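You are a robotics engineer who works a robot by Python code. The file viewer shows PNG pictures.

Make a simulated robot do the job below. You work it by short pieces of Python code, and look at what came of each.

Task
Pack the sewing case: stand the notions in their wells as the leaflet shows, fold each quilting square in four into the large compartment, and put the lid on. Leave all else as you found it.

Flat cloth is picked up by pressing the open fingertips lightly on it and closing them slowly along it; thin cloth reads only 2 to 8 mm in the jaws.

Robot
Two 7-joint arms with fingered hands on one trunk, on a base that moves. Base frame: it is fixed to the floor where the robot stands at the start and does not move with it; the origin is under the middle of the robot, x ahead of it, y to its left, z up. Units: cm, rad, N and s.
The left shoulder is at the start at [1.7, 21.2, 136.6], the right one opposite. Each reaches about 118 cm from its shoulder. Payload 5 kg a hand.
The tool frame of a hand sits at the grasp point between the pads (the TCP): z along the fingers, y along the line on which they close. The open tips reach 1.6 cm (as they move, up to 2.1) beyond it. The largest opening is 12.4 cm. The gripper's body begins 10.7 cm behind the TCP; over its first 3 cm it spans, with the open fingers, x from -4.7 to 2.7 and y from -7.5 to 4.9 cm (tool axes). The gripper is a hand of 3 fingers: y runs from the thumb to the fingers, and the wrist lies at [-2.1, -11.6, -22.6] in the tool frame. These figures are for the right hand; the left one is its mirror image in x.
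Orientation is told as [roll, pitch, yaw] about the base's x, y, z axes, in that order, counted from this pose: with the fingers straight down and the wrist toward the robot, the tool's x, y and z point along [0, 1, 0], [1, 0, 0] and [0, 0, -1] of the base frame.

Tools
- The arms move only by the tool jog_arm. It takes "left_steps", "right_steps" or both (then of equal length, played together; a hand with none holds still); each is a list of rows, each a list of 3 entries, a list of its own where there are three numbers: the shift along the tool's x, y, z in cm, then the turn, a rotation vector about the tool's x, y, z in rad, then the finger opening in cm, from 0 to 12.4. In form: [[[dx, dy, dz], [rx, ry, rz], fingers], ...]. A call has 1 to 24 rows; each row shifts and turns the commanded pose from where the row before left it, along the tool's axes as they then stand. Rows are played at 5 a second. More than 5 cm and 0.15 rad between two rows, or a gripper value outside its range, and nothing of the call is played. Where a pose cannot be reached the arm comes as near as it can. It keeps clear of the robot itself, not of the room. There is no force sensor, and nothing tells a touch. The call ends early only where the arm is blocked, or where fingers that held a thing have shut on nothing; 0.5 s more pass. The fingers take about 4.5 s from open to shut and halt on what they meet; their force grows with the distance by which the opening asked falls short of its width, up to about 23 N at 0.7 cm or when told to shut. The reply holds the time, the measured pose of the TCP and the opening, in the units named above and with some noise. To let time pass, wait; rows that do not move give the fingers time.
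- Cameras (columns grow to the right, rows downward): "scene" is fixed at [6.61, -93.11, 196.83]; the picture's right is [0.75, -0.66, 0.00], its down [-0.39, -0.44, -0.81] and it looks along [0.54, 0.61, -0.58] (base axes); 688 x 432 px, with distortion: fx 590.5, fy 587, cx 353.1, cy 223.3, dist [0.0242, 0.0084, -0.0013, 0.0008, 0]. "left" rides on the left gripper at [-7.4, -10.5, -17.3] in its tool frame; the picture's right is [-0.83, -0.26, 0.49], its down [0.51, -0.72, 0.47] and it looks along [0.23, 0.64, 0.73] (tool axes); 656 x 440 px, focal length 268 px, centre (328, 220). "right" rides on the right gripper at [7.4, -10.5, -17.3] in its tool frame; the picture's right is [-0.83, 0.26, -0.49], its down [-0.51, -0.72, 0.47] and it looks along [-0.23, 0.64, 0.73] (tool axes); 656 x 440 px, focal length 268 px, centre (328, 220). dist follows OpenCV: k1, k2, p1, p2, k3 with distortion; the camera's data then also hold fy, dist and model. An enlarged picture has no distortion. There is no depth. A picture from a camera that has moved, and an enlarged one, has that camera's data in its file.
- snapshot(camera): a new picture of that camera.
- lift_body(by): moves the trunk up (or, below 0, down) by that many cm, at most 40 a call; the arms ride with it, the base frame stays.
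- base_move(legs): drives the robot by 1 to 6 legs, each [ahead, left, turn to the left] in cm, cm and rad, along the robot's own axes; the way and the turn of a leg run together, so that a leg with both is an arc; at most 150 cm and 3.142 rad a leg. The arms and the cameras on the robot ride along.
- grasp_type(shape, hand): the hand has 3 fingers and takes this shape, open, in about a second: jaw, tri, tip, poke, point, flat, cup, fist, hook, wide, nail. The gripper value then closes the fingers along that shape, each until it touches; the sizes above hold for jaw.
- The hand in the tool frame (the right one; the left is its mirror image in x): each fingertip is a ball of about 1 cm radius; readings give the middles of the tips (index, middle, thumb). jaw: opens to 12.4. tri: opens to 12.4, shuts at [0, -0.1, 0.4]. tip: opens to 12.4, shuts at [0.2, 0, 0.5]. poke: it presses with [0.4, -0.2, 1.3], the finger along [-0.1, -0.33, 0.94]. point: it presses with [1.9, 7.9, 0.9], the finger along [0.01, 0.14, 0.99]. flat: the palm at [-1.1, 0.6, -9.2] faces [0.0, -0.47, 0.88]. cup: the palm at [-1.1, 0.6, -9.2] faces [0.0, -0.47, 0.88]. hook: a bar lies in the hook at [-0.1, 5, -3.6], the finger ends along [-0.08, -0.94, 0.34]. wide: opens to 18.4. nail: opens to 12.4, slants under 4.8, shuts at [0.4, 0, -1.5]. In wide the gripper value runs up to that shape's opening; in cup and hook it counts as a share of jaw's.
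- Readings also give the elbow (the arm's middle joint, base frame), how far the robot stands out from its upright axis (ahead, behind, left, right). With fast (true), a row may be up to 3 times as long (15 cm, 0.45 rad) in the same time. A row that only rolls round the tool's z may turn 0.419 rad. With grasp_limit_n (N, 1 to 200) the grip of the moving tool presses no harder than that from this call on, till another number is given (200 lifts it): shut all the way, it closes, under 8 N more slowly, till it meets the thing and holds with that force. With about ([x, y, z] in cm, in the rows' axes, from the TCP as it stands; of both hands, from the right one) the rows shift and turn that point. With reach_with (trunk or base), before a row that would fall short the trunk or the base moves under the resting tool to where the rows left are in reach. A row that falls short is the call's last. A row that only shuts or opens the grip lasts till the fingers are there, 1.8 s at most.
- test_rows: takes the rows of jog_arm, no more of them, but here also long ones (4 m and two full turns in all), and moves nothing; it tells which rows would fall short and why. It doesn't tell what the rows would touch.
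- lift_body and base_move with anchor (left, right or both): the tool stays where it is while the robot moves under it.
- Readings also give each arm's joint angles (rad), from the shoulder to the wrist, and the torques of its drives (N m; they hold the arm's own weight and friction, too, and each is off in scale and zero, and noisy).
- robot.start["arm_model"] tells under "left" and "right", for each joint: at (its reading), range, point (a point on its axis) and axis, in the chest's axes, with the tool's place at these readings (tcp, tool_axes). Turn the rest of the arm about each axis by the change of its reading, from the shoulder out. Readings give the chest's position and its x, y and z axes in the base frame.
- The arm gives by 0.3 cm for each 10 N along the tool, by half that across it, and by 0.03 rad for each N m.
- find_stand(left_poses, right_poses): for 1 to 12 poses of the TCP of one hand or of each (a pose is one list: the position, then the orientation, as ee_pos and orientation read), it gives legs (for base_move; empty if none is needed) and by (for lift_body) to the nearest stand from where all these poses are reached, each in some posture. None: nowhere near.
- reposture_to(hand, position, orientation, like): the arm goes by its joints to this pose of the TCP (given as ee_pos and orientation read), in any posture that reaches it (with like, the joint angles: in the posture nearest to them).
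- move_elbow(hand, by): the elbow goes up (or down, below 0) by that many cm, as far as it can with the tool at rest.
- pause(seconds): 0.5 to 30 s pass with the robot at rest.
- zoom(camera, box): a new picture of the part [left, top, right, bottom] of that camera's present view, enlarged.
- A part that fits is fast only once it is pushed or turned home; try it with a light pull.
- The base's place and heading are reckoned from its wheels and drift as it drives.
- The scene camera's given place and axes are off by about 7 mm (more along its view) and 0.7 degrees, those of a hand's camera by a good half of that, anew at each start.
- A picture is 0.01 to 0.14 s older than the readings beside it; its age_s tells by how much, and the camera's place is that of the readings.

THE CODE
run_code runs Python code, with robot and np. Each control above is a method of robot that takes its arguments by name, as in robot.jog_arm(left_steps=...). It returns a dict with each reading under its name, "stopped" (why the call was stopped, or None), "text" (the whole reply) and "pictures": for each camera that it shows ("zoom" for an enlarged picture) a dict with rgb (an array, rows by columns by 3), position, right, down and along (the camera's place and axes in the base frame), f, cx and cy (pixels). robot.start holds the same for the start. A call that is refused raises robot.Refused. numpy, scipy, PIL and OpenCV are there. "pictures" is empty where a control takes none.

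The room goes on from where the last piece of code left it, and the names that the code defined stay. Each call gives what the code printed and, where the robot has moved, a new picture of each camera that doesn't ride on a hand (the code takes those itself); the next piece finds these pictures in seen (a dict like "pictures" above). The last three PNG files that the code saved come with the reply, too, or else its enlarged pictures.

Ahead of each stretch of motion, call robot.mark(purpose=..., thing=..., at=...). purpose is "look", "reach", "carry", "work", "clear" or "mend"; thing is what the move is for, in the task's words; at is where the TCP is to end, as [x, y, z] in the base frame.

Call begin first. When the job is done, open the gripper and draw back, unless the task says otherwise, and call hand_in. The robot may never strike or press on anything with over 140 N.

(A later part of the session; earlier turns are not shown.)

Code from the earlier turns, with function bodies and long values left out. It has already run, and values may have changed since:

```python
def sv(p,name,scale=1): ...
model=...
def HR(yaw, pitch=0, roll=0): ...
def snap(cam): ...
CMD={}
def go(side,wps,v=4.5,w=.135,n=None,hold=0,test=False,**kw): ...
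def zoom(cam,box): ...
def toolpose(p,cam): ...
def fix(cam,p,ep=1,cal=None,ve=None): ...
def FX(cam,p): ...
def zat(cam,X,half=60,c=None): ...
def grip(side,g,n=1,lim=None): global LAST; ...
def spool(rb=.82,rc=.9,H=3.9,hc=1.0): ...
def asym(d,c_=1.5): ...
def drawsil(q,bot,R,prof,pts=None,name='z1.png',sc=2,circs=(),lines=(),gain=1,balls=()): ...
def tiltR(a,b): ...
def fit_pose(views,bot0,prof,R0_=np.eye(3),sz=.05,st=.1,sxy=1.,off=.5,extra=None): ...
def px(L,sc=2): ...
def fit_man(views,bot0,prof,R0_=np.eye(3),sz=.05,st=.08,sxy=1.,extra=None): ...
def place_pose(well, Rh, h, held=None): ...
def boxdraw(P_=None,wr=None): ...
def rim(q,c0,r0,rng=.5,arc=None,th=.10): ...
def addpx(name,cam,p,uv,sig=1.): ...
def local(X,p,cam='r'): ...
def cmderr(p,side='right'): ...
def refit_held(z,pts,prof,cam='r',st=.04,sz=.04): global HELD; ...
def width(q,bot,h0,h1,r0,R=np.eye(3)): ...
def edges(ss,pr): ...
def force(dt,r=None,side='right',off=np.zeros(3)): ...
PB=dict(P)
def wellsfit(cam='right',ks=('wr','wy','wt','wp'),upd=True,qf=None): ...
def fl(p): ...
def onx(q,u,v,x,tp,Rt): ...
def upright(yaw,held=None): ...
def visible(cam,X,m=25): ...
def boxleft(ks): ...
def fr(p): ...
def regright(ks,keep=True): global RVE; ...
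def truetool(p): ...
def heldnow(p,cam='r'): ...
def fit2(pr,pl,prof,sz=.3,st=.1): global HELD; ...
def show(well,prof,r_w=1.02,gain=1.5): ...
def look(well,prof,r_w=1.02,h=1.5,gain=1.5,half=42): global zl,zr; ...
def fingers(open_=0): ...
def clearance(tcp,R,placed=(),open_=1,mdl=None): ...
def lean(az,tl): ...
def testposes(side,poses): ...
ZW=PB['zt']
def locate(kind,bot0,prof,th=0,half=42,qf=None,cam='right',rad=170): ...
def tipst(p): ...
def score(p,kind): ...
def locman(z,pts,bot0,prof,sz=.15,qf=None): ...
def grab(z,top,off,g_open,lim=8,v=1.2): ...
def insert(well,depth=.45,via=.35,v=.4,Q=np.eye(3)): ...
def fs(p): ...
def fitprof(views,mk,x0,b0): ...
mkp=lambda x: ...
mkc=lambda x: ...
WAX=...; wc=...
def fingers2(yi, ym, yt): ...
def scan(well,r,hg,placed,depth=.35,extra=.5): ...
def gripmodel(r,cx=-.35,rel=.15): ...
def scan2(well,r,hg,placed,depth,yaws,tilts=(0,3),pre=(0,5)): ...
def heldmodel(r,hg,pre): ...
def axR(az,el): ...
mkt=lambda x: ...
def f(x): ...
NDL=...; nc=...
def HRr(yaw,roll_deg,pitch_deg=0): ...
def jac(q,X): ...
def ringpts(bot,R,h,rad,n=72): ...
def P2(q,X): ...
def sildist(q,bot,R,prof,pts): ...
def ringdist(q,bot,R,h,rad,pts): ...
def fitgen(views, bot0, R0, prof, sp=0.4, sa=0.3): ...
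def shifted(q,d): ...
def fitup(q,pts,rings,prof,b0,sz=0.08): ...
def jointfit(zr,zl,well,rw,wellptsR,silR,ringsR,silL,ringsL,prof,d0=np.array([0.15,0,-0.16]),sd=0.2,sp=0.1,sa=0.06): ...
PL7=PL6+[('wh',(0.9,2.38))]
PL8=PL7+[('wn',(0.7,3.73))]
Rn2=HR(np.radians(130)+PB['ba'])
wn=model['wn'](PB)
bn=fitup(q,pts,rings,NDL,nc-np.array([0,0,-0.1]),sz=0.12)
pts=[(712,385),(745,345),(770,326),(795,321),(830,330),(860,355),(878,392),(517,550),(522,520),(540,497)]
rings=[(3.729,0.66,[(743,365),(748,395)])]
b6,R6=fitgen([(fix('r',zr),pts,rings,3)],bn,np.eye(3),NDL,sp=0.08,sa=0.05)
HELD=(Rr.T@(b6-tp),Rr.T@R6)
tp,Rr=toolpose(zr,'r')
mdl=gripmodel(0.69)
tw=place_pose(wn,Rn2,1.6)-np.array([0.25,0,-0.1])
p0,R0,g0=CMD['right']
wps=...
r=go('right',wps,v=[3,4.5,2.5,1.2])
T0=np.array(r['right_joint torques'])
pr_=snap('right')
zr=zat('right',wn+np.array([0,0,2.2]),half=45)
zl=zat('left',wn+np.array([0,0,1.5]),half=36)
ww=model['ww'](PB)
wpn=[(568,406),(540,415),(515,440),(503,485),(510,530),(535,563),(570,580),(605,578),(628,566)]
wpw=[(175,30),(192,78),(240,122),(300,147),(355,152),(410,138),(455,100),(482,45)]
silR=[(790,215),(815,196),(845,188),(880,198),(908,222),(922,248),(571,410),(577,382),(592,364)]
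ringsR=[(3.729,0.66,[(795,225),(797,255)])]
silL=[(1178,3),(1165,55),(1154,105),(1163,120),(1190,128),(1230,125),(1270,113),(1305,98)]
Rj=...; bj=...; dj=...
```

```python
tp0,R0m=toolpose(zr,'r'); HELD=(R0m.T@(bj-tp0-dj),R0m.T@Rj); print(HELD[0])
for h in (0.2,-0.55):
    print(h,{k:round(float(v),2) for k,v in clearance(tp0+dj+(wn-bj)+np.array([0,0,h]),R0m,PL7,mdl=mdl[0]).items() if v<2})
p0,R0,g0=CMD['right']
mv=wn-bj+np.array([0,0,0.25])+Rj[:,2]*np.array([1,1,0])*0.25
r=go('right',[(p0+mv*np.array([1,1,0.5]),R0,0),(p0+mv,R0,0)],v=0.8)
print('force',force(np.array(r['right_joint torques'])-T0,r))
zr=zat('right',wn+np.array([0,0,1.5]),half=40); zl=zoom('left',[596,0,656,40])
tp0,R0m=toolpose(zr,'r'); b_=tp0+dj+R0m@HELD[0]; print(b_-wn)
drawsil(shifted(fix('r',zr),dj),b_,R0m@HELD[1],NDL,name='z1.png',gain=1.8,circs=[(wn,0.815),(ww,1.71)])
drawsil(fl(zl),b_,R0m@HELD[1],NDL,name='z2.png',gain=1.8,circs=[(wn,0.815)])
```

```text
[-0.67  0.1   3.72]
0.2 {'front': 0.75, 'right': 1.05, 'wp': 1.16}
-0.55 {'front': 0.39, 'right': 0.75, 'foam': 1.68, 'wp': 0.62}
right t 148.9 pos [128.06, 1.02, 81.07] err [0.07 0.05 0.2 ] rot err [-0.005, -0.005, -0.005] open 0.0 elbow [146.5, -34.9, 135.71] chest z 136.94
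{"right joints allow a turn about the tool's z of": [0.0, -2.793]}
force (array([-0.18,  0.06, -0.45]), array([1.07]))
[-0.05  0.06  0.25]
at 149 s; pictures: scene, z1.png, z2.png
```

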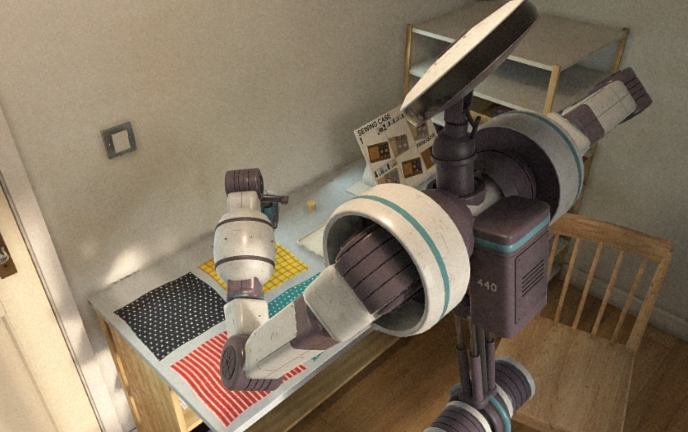

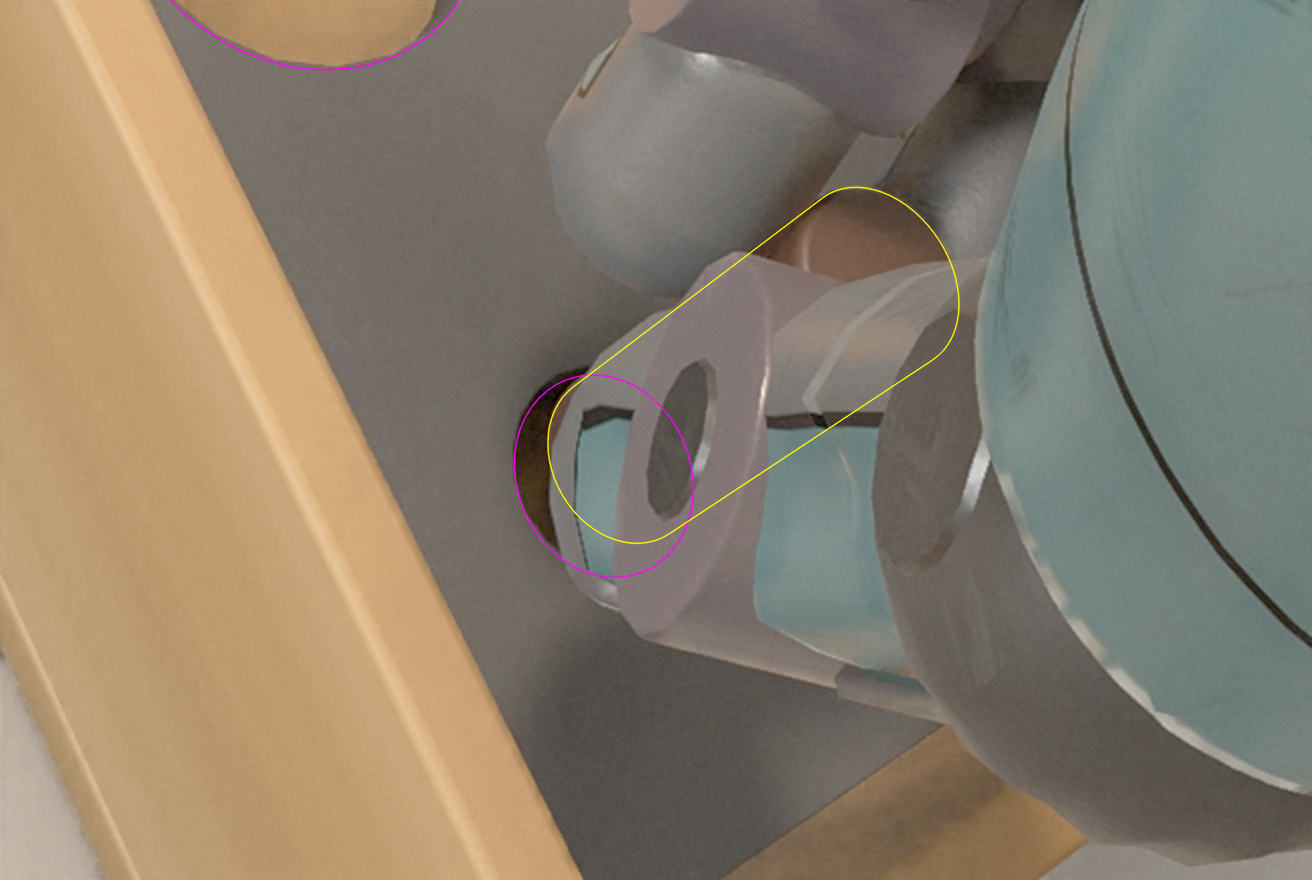

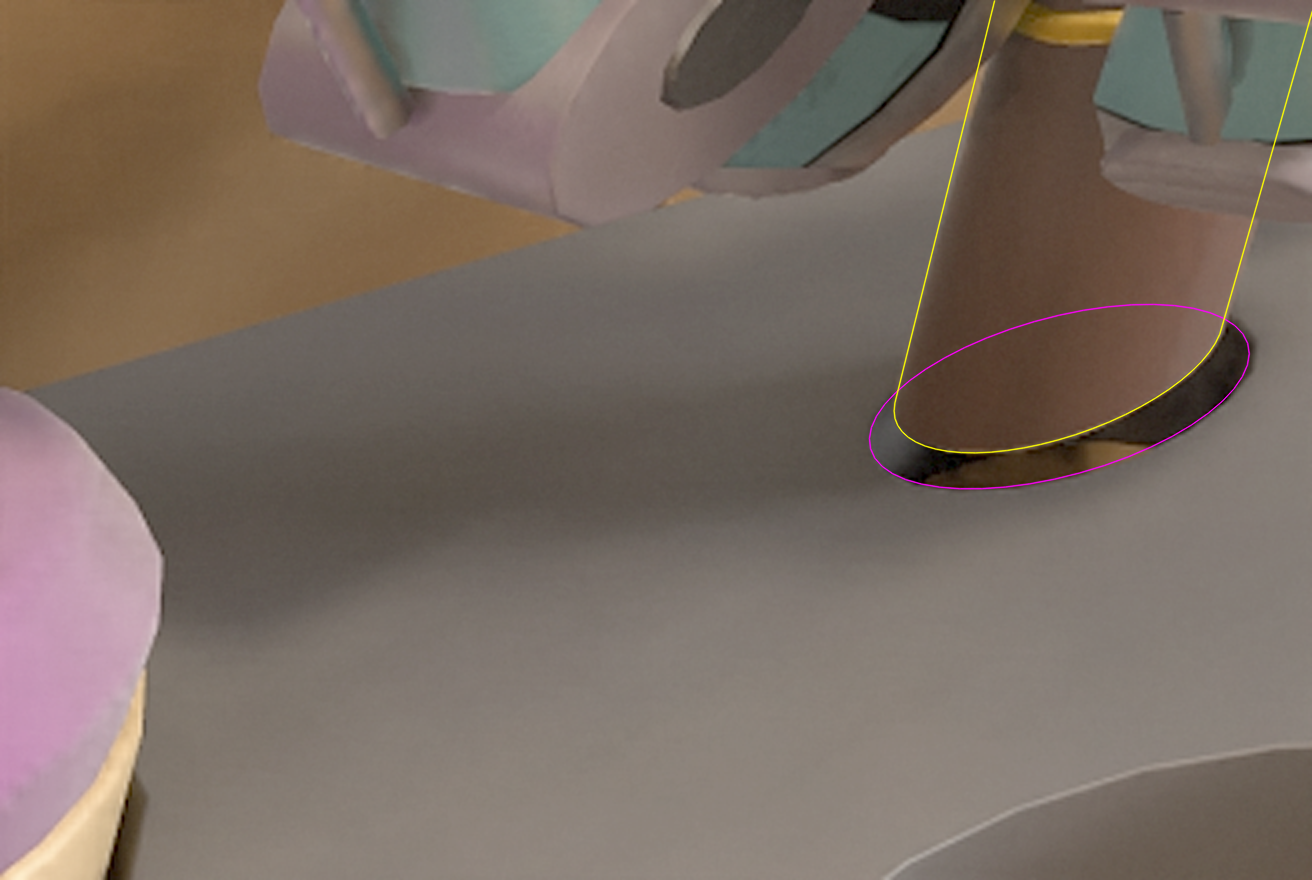

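```python
p0,R0,g0=CMD['right']
r=go('right',[(p0+np.array([0.06,-0.06,-0.85]),R0,0)],v=0.3)
print('force',force(np.array(r['right_joint torques'])-T0,r))
robot.mark(purpose='clear',thing='needle case',at=(CMD['right'][0]+np.array([0,0,6])).round(1).tolist())
r=grip('right',1.25,n=2)
zr=zat('right',wn+np.array([0,0,1.5]),half=40); zl=zoom('left',[596,0,656,40])
drawsil(shifted(fix('r',zr),dj),wn-np.array([0,0,0.77]),np.eye(3),NDL,name='z1.png',gain=1.8,circs=[(wn,0.815)])
drawsil(fl(zl),wn-np.array([0,0,0.77]),np.eye(3),NDL,name='z2.png',gain=1.8,circs=[(wn,0.815)])
```

```text
right t 150.0 pos [128.11, 0.91, 80.24] err [ 0.06 -0.    0.22] rot err [-0.005, -0.005, -0.005] open 0.0 elbow [146.41, -34.7, 135.11] chest z 136.94
{"right joints allow a turn about the tool's z of": [0.0, -2.793]}
force (array([-1.75,  1.03,  0.15]), array([3.23]))
right t 151.4 open 1.45 [[0.86, 1.56, 0.49], [-1.57, 1.71, 0.5], [0.01, -1.8, 0.26]] [128.12, 0.91, 80.26] None
at 151 s; pictures: scene, z1.png, z2.png
```

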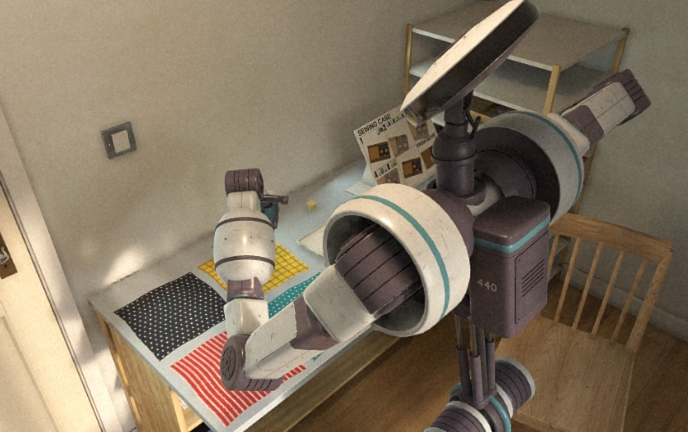

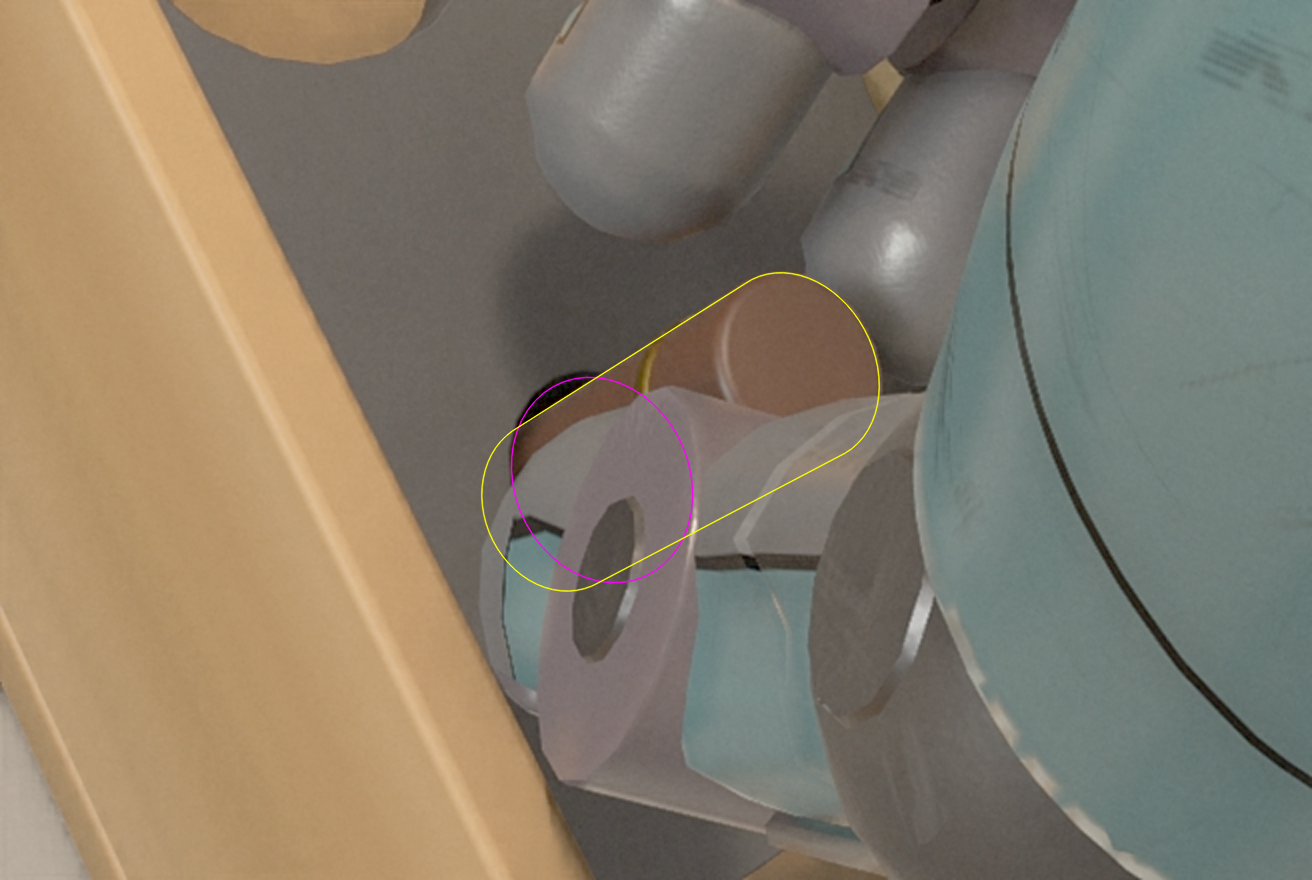

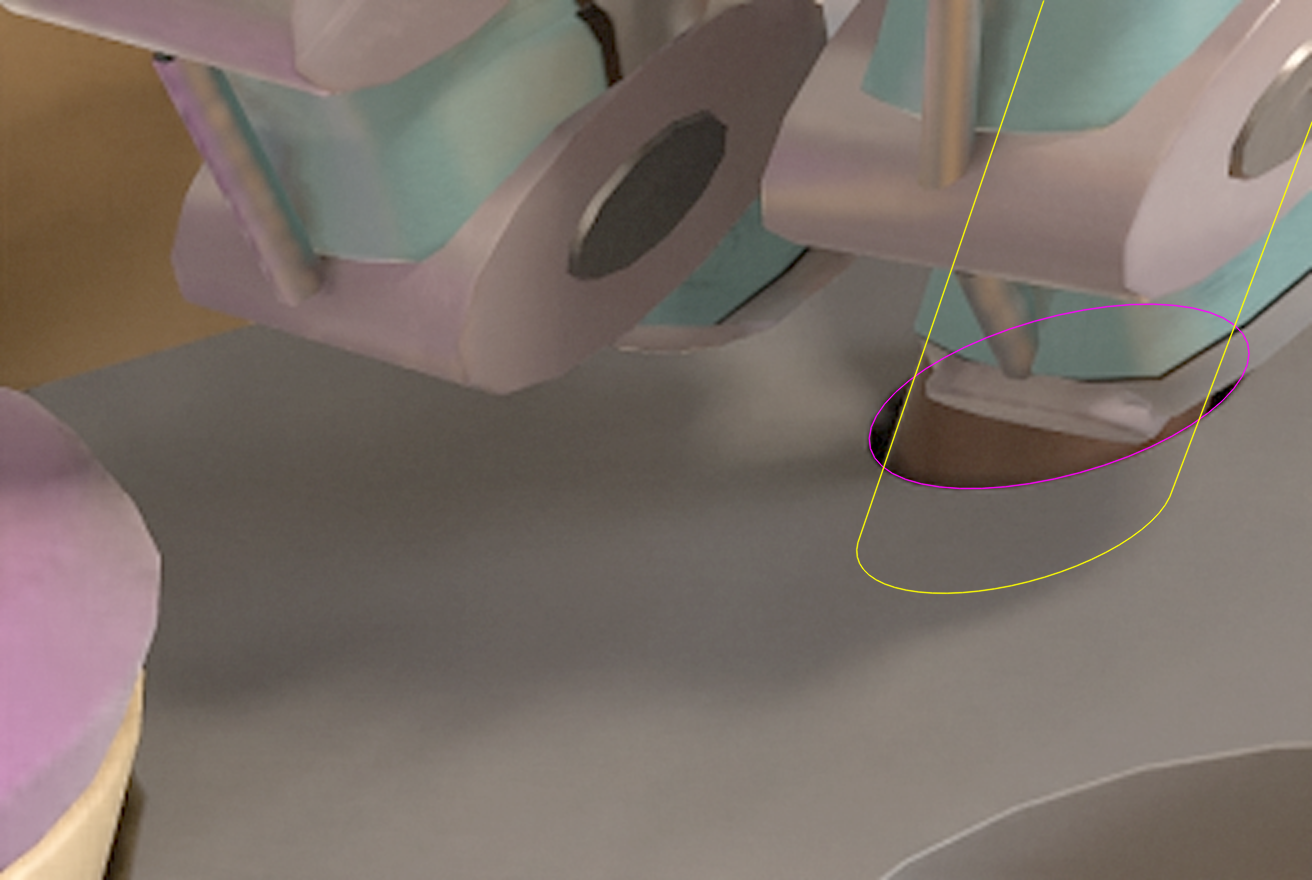

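```python
scan2('ww',1.6,1.75,PL8,0.35,list(range(20,61,5)),tilts=(0,),pre=(0,))
scan2('ww',1.6,1.75,PL8,0.35,list(range(145,186,5)),tilts=(0,),pre=(0,))
mdl=gripmodel(1.6); print(mdl[1:])
for yw in (30,35,40,45,160,165):
    R_=HR(np.radians(yw)+PB['ba'])
    Hd=(np.array([mdl[1][0],mdl[1][1],0.45+1.75]),R_.T)
    print(yw,{k:round(float(v),2) for k,v in clearance(place_pose(ww,R_,-0.35,Hd),R_,PL8,mdl=mdl[0]).items() if v<1.2})
```

```text
ww g 3.15
   [(0.43, 40, 0, 0, 0, 'front', 0.37), (0.15, 45, 0, 0, 0, 'front', 0.37), (0.09, 35, 0, 0, 0, 'wn', 0.37)]
ww g 3.15
   [(0.47, 165, 0, 0, 0, 'wh', 0.37), (0.44, 155, 0, 0, 0, 'wh', 0.37), (0.43, 160, 0, 0, 0, 'wh', 0.37)]
(array([-0.35,  0.17]), np.float64(3.15374276430518))
30 {'front': 1.04, 'foam': 0.37, 'wp': 1.0, 'wh': 0.9, 'wn': -0.24}
35 {'front': 0.73, 'foam': 0.37, 'wp': 0.92, 'wh': 1.11, 'wn': 0.09}
40 {'front': 0.43, 'foam': 0.37, 'wp': 0.89, 'wn': 0.44}
45 {'front': 0.15, 'foam': 0.37, 'wp': 0.91, 'wn': 0.81}
160 {'front': 0.99, 'foam': 0.37, 'wh': 0.43, 'wn': 0.91}
165 {'foam': 0.37, 'wh': 0.47, 'wn': 0.65}
at 151 s; pictures: none, as the robot has not moved
```

```python
p0,R0,g0=CMD['right']
Rw1=HR(np.radians(118)); Rw2=HR(np.radians(162)+PB['ba'])
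OFFW=np.array([-0.35,0.1,0.45])
wc3=np.array([wc[0],wc[1],ZW])
tcp=wc3+np.array([0,0,1.7])-Rw1@OFFW-np.array([0.1,0.1,0.1])
wps=[(p0+np.array([0,0,3.0]),R0,1.25),(p0+np.array([-1.2,3,6.0]),HR(np.radians(135)),2.0),(tcp+np.array([2,-6,6.0]),HR(np.radians(120)),4.6),(tcp+np.array([0,0,2.8]),Rw1,4.6)]
go('right',wps,v=[1.5,3,4.5,2.5],test=True)
testposes('right',[(w[0],w[1]) for w in wps]+[(tcp,Rw1),(tcp+np.array([0,-4,7]),Rw1),(ww+np.array([0,0,10]),Rw2),(ww+np.array([0,0,2]),Rw2)])
r=go('right',wps[:1],v=1.5)
robot.mark(purpose='reach',thing='wax',at=tcp.round(1).tolist())
r=go('right',wps[1:],v=[3,4.5,2.5],hold=1)
zr=zat('right',wc3+np.array([0,0,1.5]),half=50); 
drawsil(fix('r',zr),wc3,np.eye(3),WAX,name='z1.png',gain=1.4)
zl=zoom('left',[500,0,656,105]); sv(zl,'z2.png',2)
```

```text
every row is in reach
right fingertips at the last pose, as now bent (base frame): [[110.1, 48.1, 80.1], [112.3, 49.4, 80.1], [112.5, 45.6, 80.3]]
every row is in reach
right fingertips at the last pose, as now bent (base frame): [[121.2, 0.0, 78.8], [121.6, 2.5, 78.8], [124.7, 0.2, 79.0]]
right t 152.3 pos [128.06, 0.92, 83.24] err [0.01 0.01 0.22] rot err [-0.003, -0.006, -0.005] open 1.48 elbow [146.5, -35.51, 137.3] chest z 136.94
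{"right joints allow a turn about the tool's z of": [0.175, -2.793]}
right t 155.8 pos [111.72, 47.16, 80.66] err [0.08 0.   0.11] rot err [-0.005, -0.001, 0.001] open 4.5 elbow [121.61, -4.6, 114.9] chest z 136.99
{"right joints allow a turn about the tool's z of": [1.92, -0.349]}
at 156 s; pictures: scene, z1.png, z2.png
```

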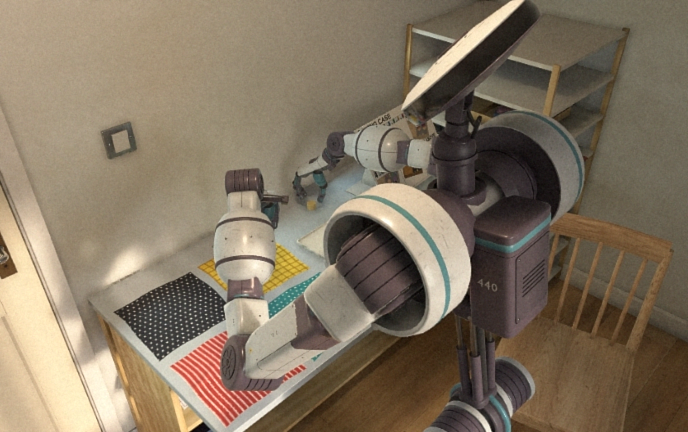

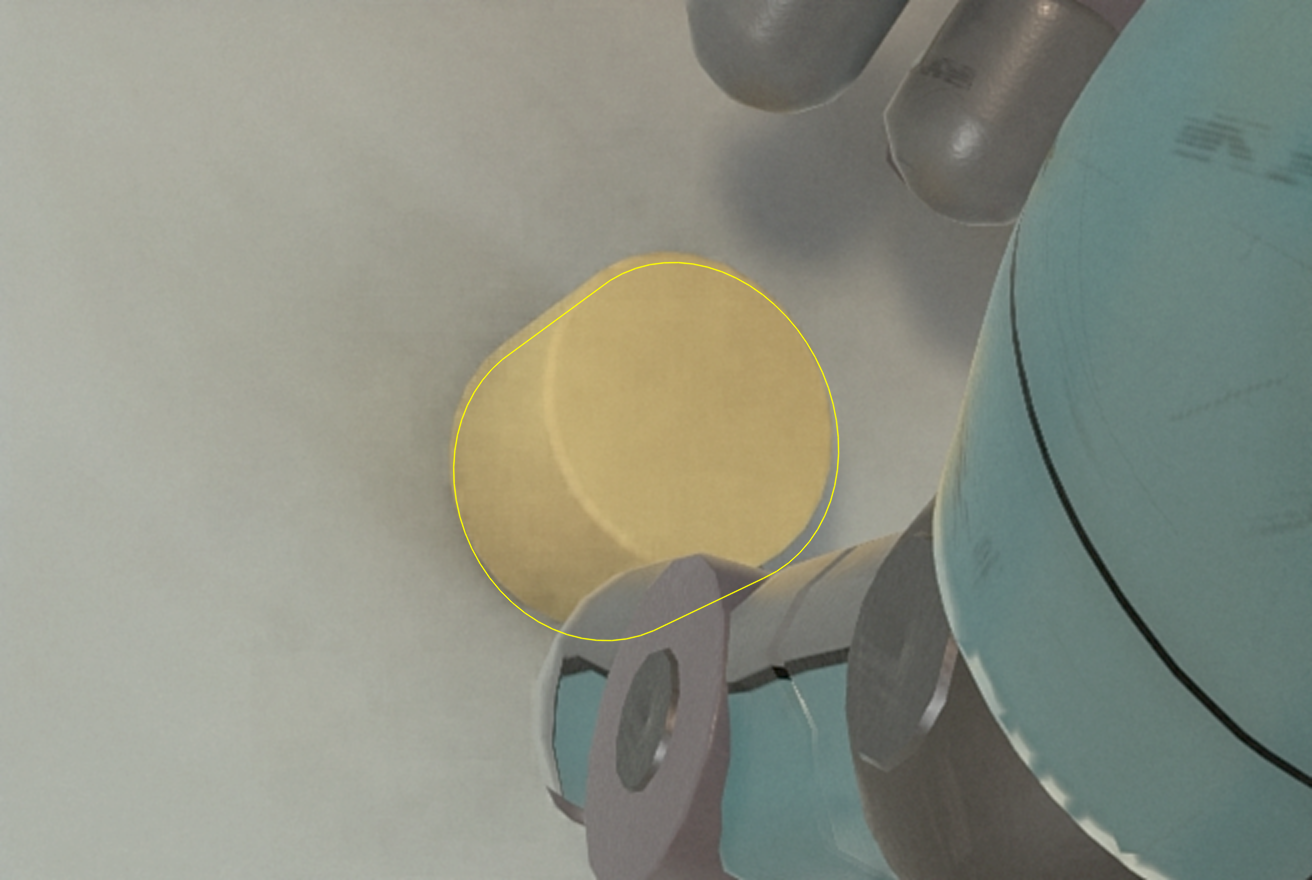

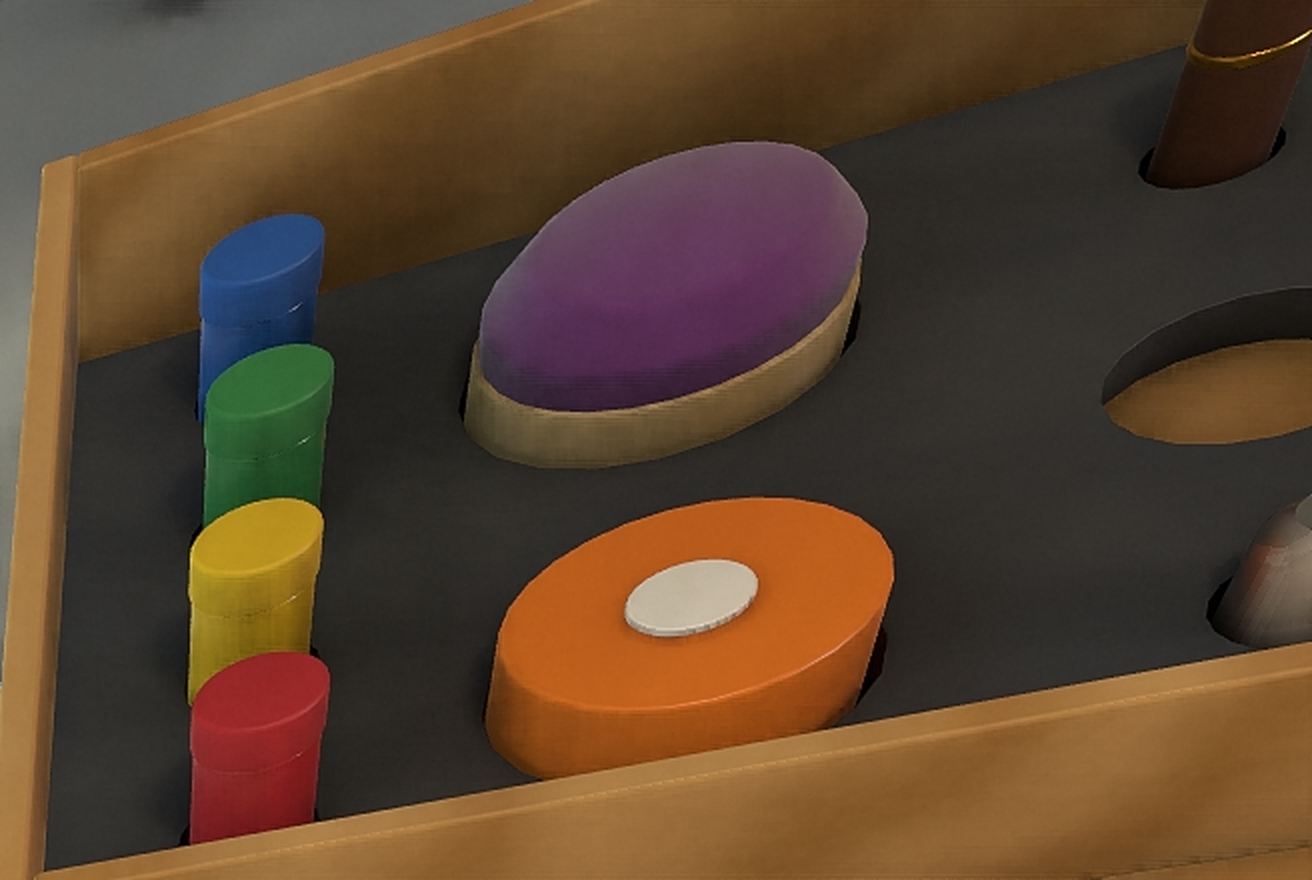

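```python
q=fix('r',zr)
pts=[(450,460),(457,405),(485,362),(540,319),(600,272),(635,255),(675,252),(720,264),(770,298),(810,355),(830,420),(826,480),(805,530),(770,563),(458,520),(485,570),(525,606),(560,622)]
rings=[(2.279,1.57,[(552,350),(549,410),(567,472),(605,525),(640,553)])]
bw=fitup(q,pts,rings,WAX,wc3,sz=0.1)
print(bw,wc3-bw)
tp,Rr=toolpose(zr,'r')
mv=bw+np.array([0,0,1.68])-Rr@OFFW-tp; print(mv)
p0,R0,g0=CMD['right']
r=go('right',[(p0+mv*np.array([1,1,0.4]),R0,4.4),(p0+mv,R0,4.1)],v=1.2)
r=grip('right',0,n=1,lim=5)
zr=zat('right',CMD['right'][0]-np.array([0,0,1]),half=50); drawsil(fix('r',zr),bw,np.eye(3),WAX,name='z1.png',gain=1.4)
zl=zat('left',wc3+np.array([0,0,1.5]),half=36); drawsil(fl(zl),wc3,np.eye(3),WAX,name='z2.png',gain=1.4)
zs=zat('scene',wc3+np.array([0,0,1.5]),half=20); drawsil(fs(zs),wc3,np.eye(3),WAX,name='z3.png',gain=1.2)
```

```text
res [-0.3  0.5 -0.1 -0.3  0.3  0.5  0.2 -0.3 -0.6 -1.1 -0.6 -0.4  0.4  0.9  0.5  0.7  0.3 -0.2  0.1 -0.5 -0.6 -0.8 -0.5]
[111.9   47.56  75.66] [ 0.11 -0.05  0.04]
[-0.03  0.16 -2.9 ]
right t 156.9 pos [111.74, 47.3, 77.69] err [ 0.13 -0.01  0.04] rot err [-0.004, -0.002, 0.001] open 4.17 elbow [119.51, -3.98, 113.8] chest z 137.0
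{"right joints allow a turn about the tool's z of": [1.92, -0.175]}
right t 158.3 open 2.45 [[0.89, 2.12, 0.45], [-1.59, 2.16, 0.51], [-0.03, -2.37, 0.27]] [111.76, 47.29, 77.7] None
at 158 s; pictures: scene, z1.png, z2.png, z3.png
```

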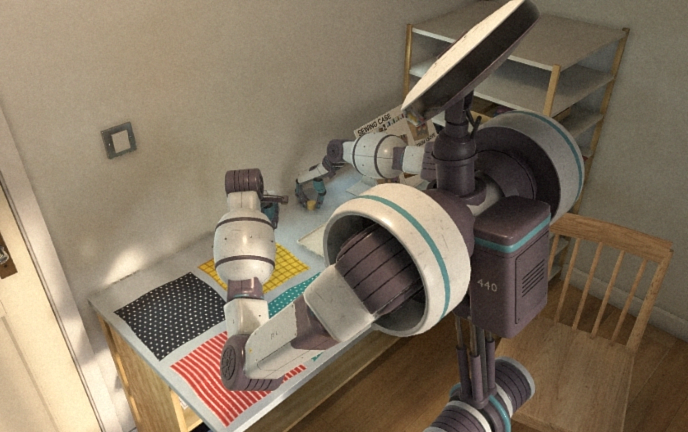

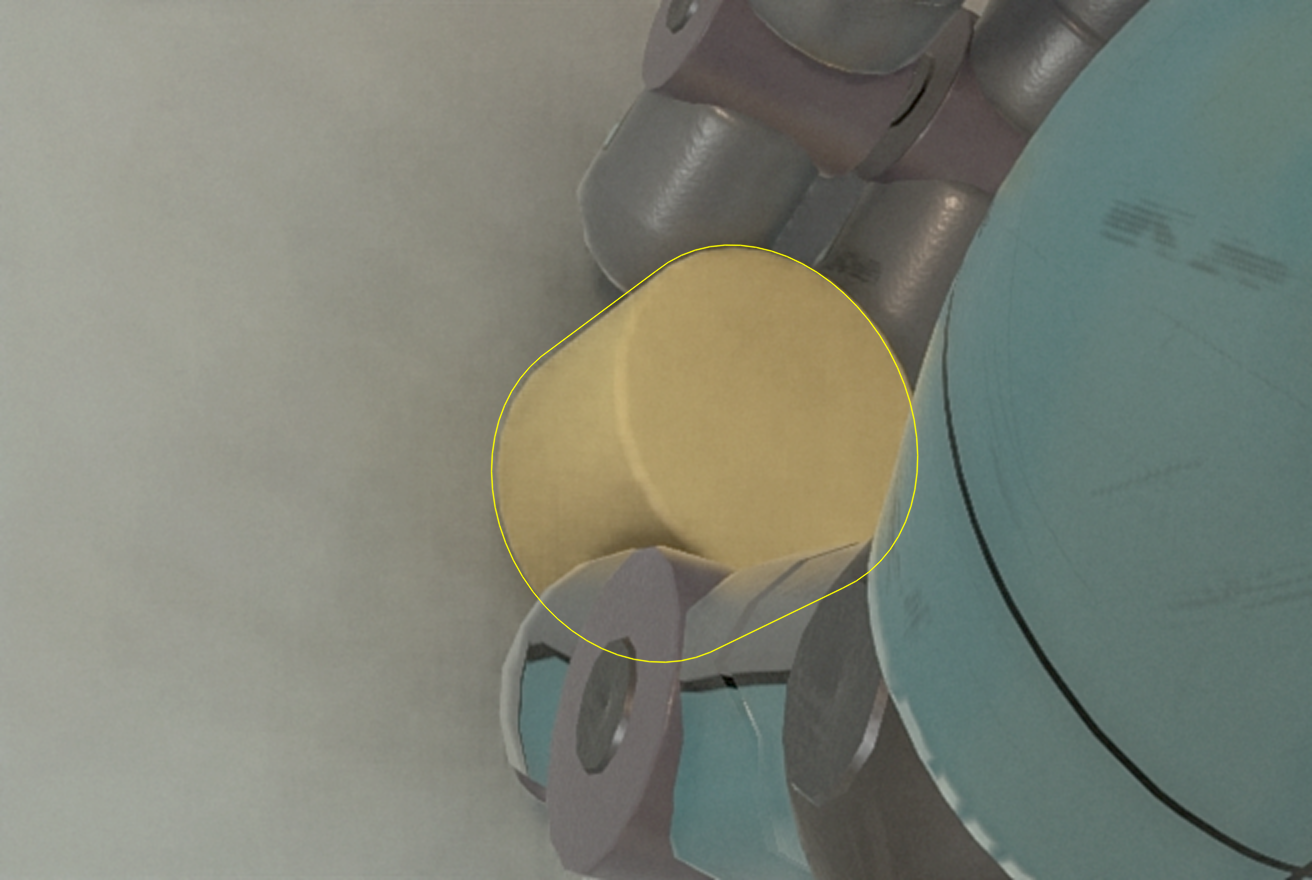

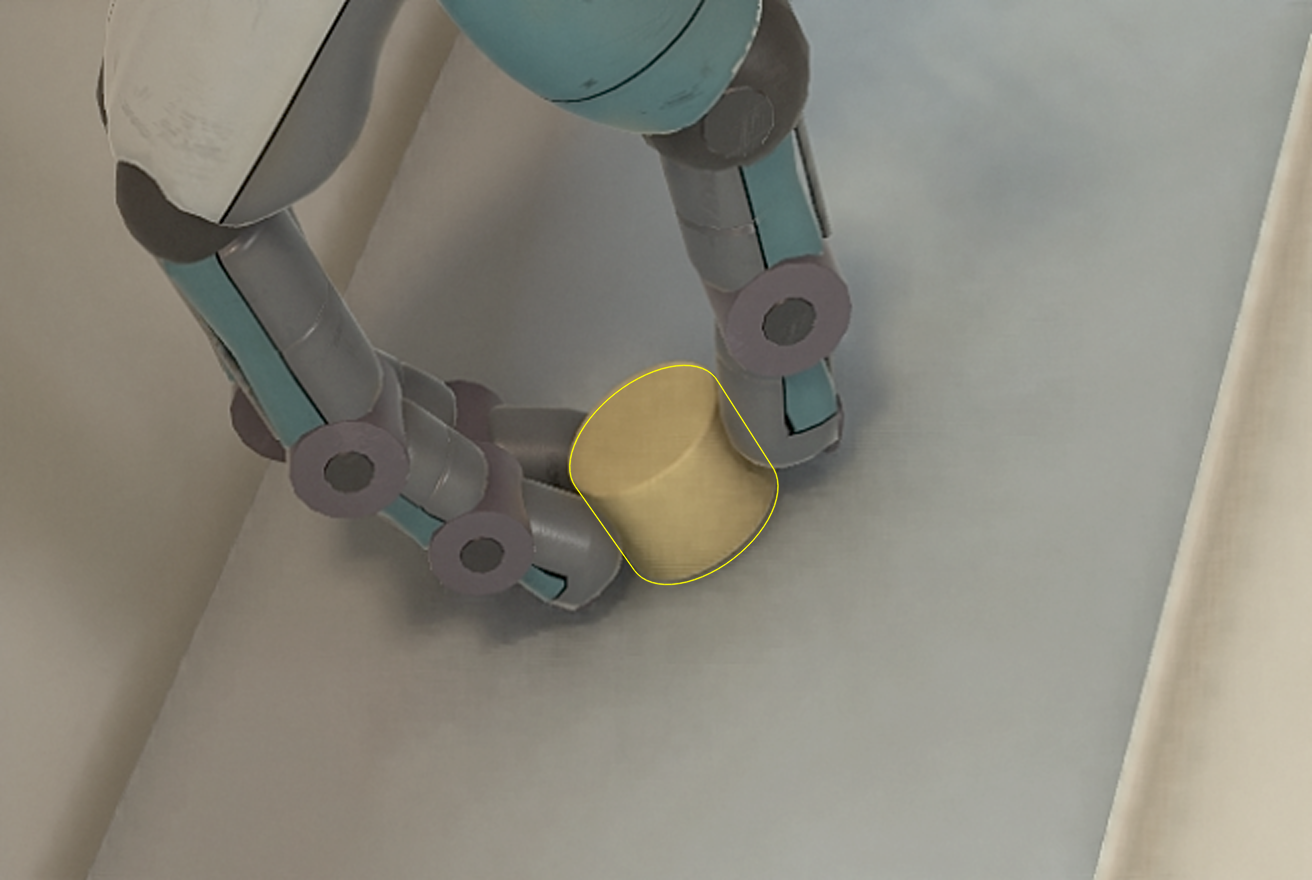

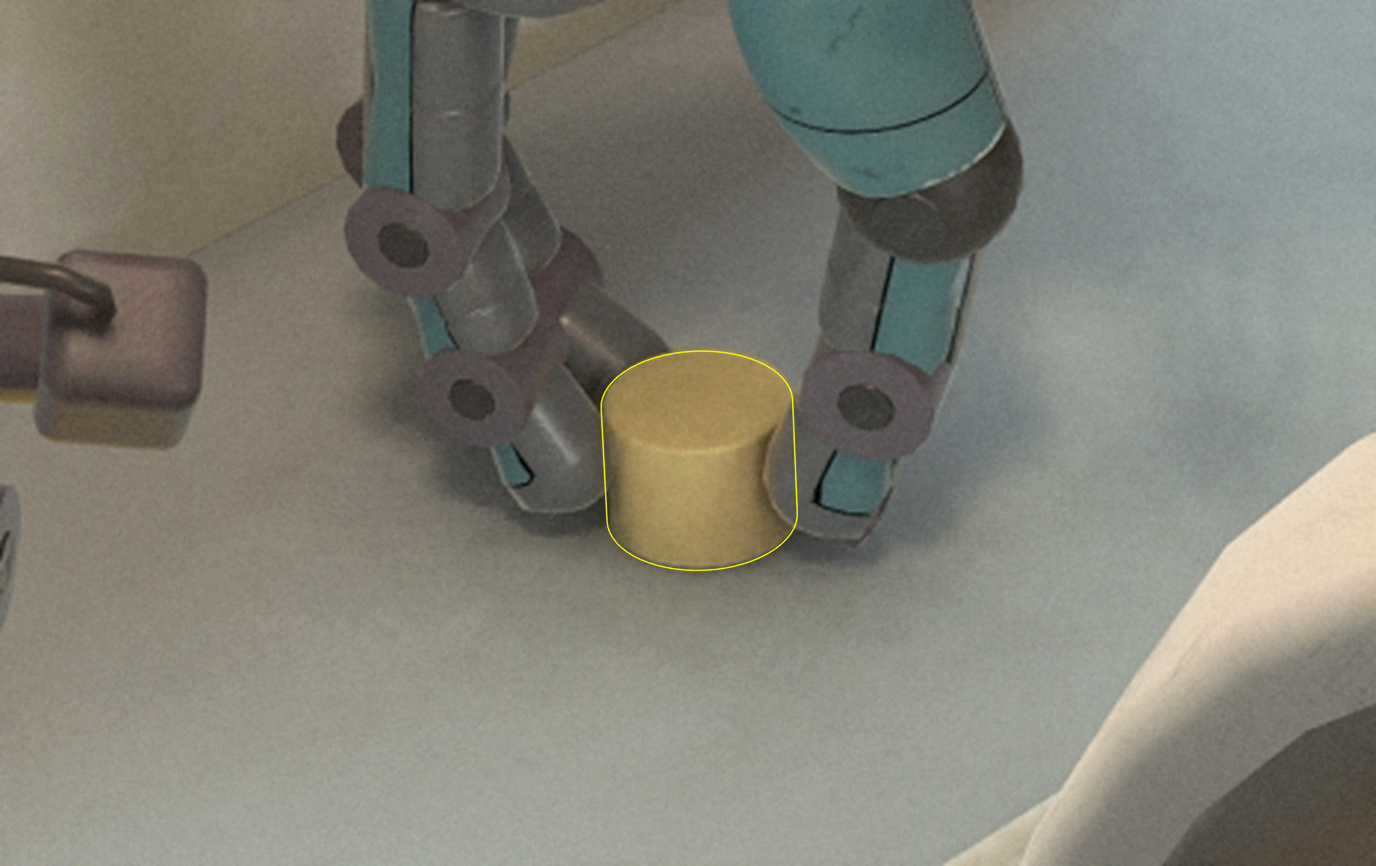

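```python
tp,Rr=toolpose(zr,'r')
HELD=(Rr.T@(bw+np.array([0.02,0,0])-tp),Rr.T@np.eye(3)); print(HELD[0])
robot.mark(purpose='carry',thing='wax',at=np.round(place_pose(ww,Rw2,-0.35),1).tolist())
tw=place_pose(ww,Rw2,2.0)-np.array([0.25,-0.2,0.1])
for h in (3.5,2.0,0,-0.35):
    print(h,{k:round(float(v),2) for k,v in clearance(place_pose(ww,Rw2,h),Rw2,PL8,mdl=mdl[0]).items() if v<2})
p0,R0,g0=CMD['right']
wps=[(p0+np.array([0,-0.3,2]),R0,0),(np.array([114,35,85.5]),HR(np.radians(122)),0),(tw+np.array([-0.8,5,5.4]),HR(np.radians(164)),0),(tw+np.array([0,0,3.2]),Rw2,0),(tw,Rw2,0)]
go('right',wps,v=[1,4,4.5,2.5,1.2],test=True)
r=go('right',wps,v=[1,4,4.5,2.5,1.2])
print(r['right_fingertips'],r['right_opening'])
T0=np.array(r['right_joint torques'])
pr_=snap('right'); sv(pr_,'a.png',2)
zr=zat('right',ww+np.array([0,0,2.0]),half=55); sv(zr,'z1.png',2)
zl=zat('left',ww+np.array([0,0,1.5]),half=36); sv(zl,'z2.png',2)
```

```text
[-0.3   0.14  2.06]
3.5 {}
2.0 {'front': 1.62, 'wh': 1.72, 'wn': 1.62}
0 {'front': 1.21, 'foam': 0.58, 'wt': 1.42, 'wh': 0.54, 'wn': 0.86}
-0.35 {'front': 1.16, 'foam': 0.23, 'wt': 1.27, 'wh': 0.35, 'wn': 0.74}
every row is in reach
right fingertips at the last pose, as now bent (base frame): [[120.5, 0.0, 80.8], [121.0, 2.5, 80.8], [125.1, 0.0, 81.0]]
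right t 162.5 pos [122.78, 0.45, 81.34] err [0.01 0.01 0.26] rot err [-0.004, -0.002, -0.003] open 2.1 elbow [145.89, -32.89, 131.11] chest z 137.01
{"right joints allow a turn about the tool's z of": [0.524, -2.443]}
[[0.81, 2.17, 0.53], [-1.69, 1.99, 0.54], [-0.08, -2.36, 0.4]] 2.1
at 163 s; pictures: scene, a.png, z1.png, z2.png
```

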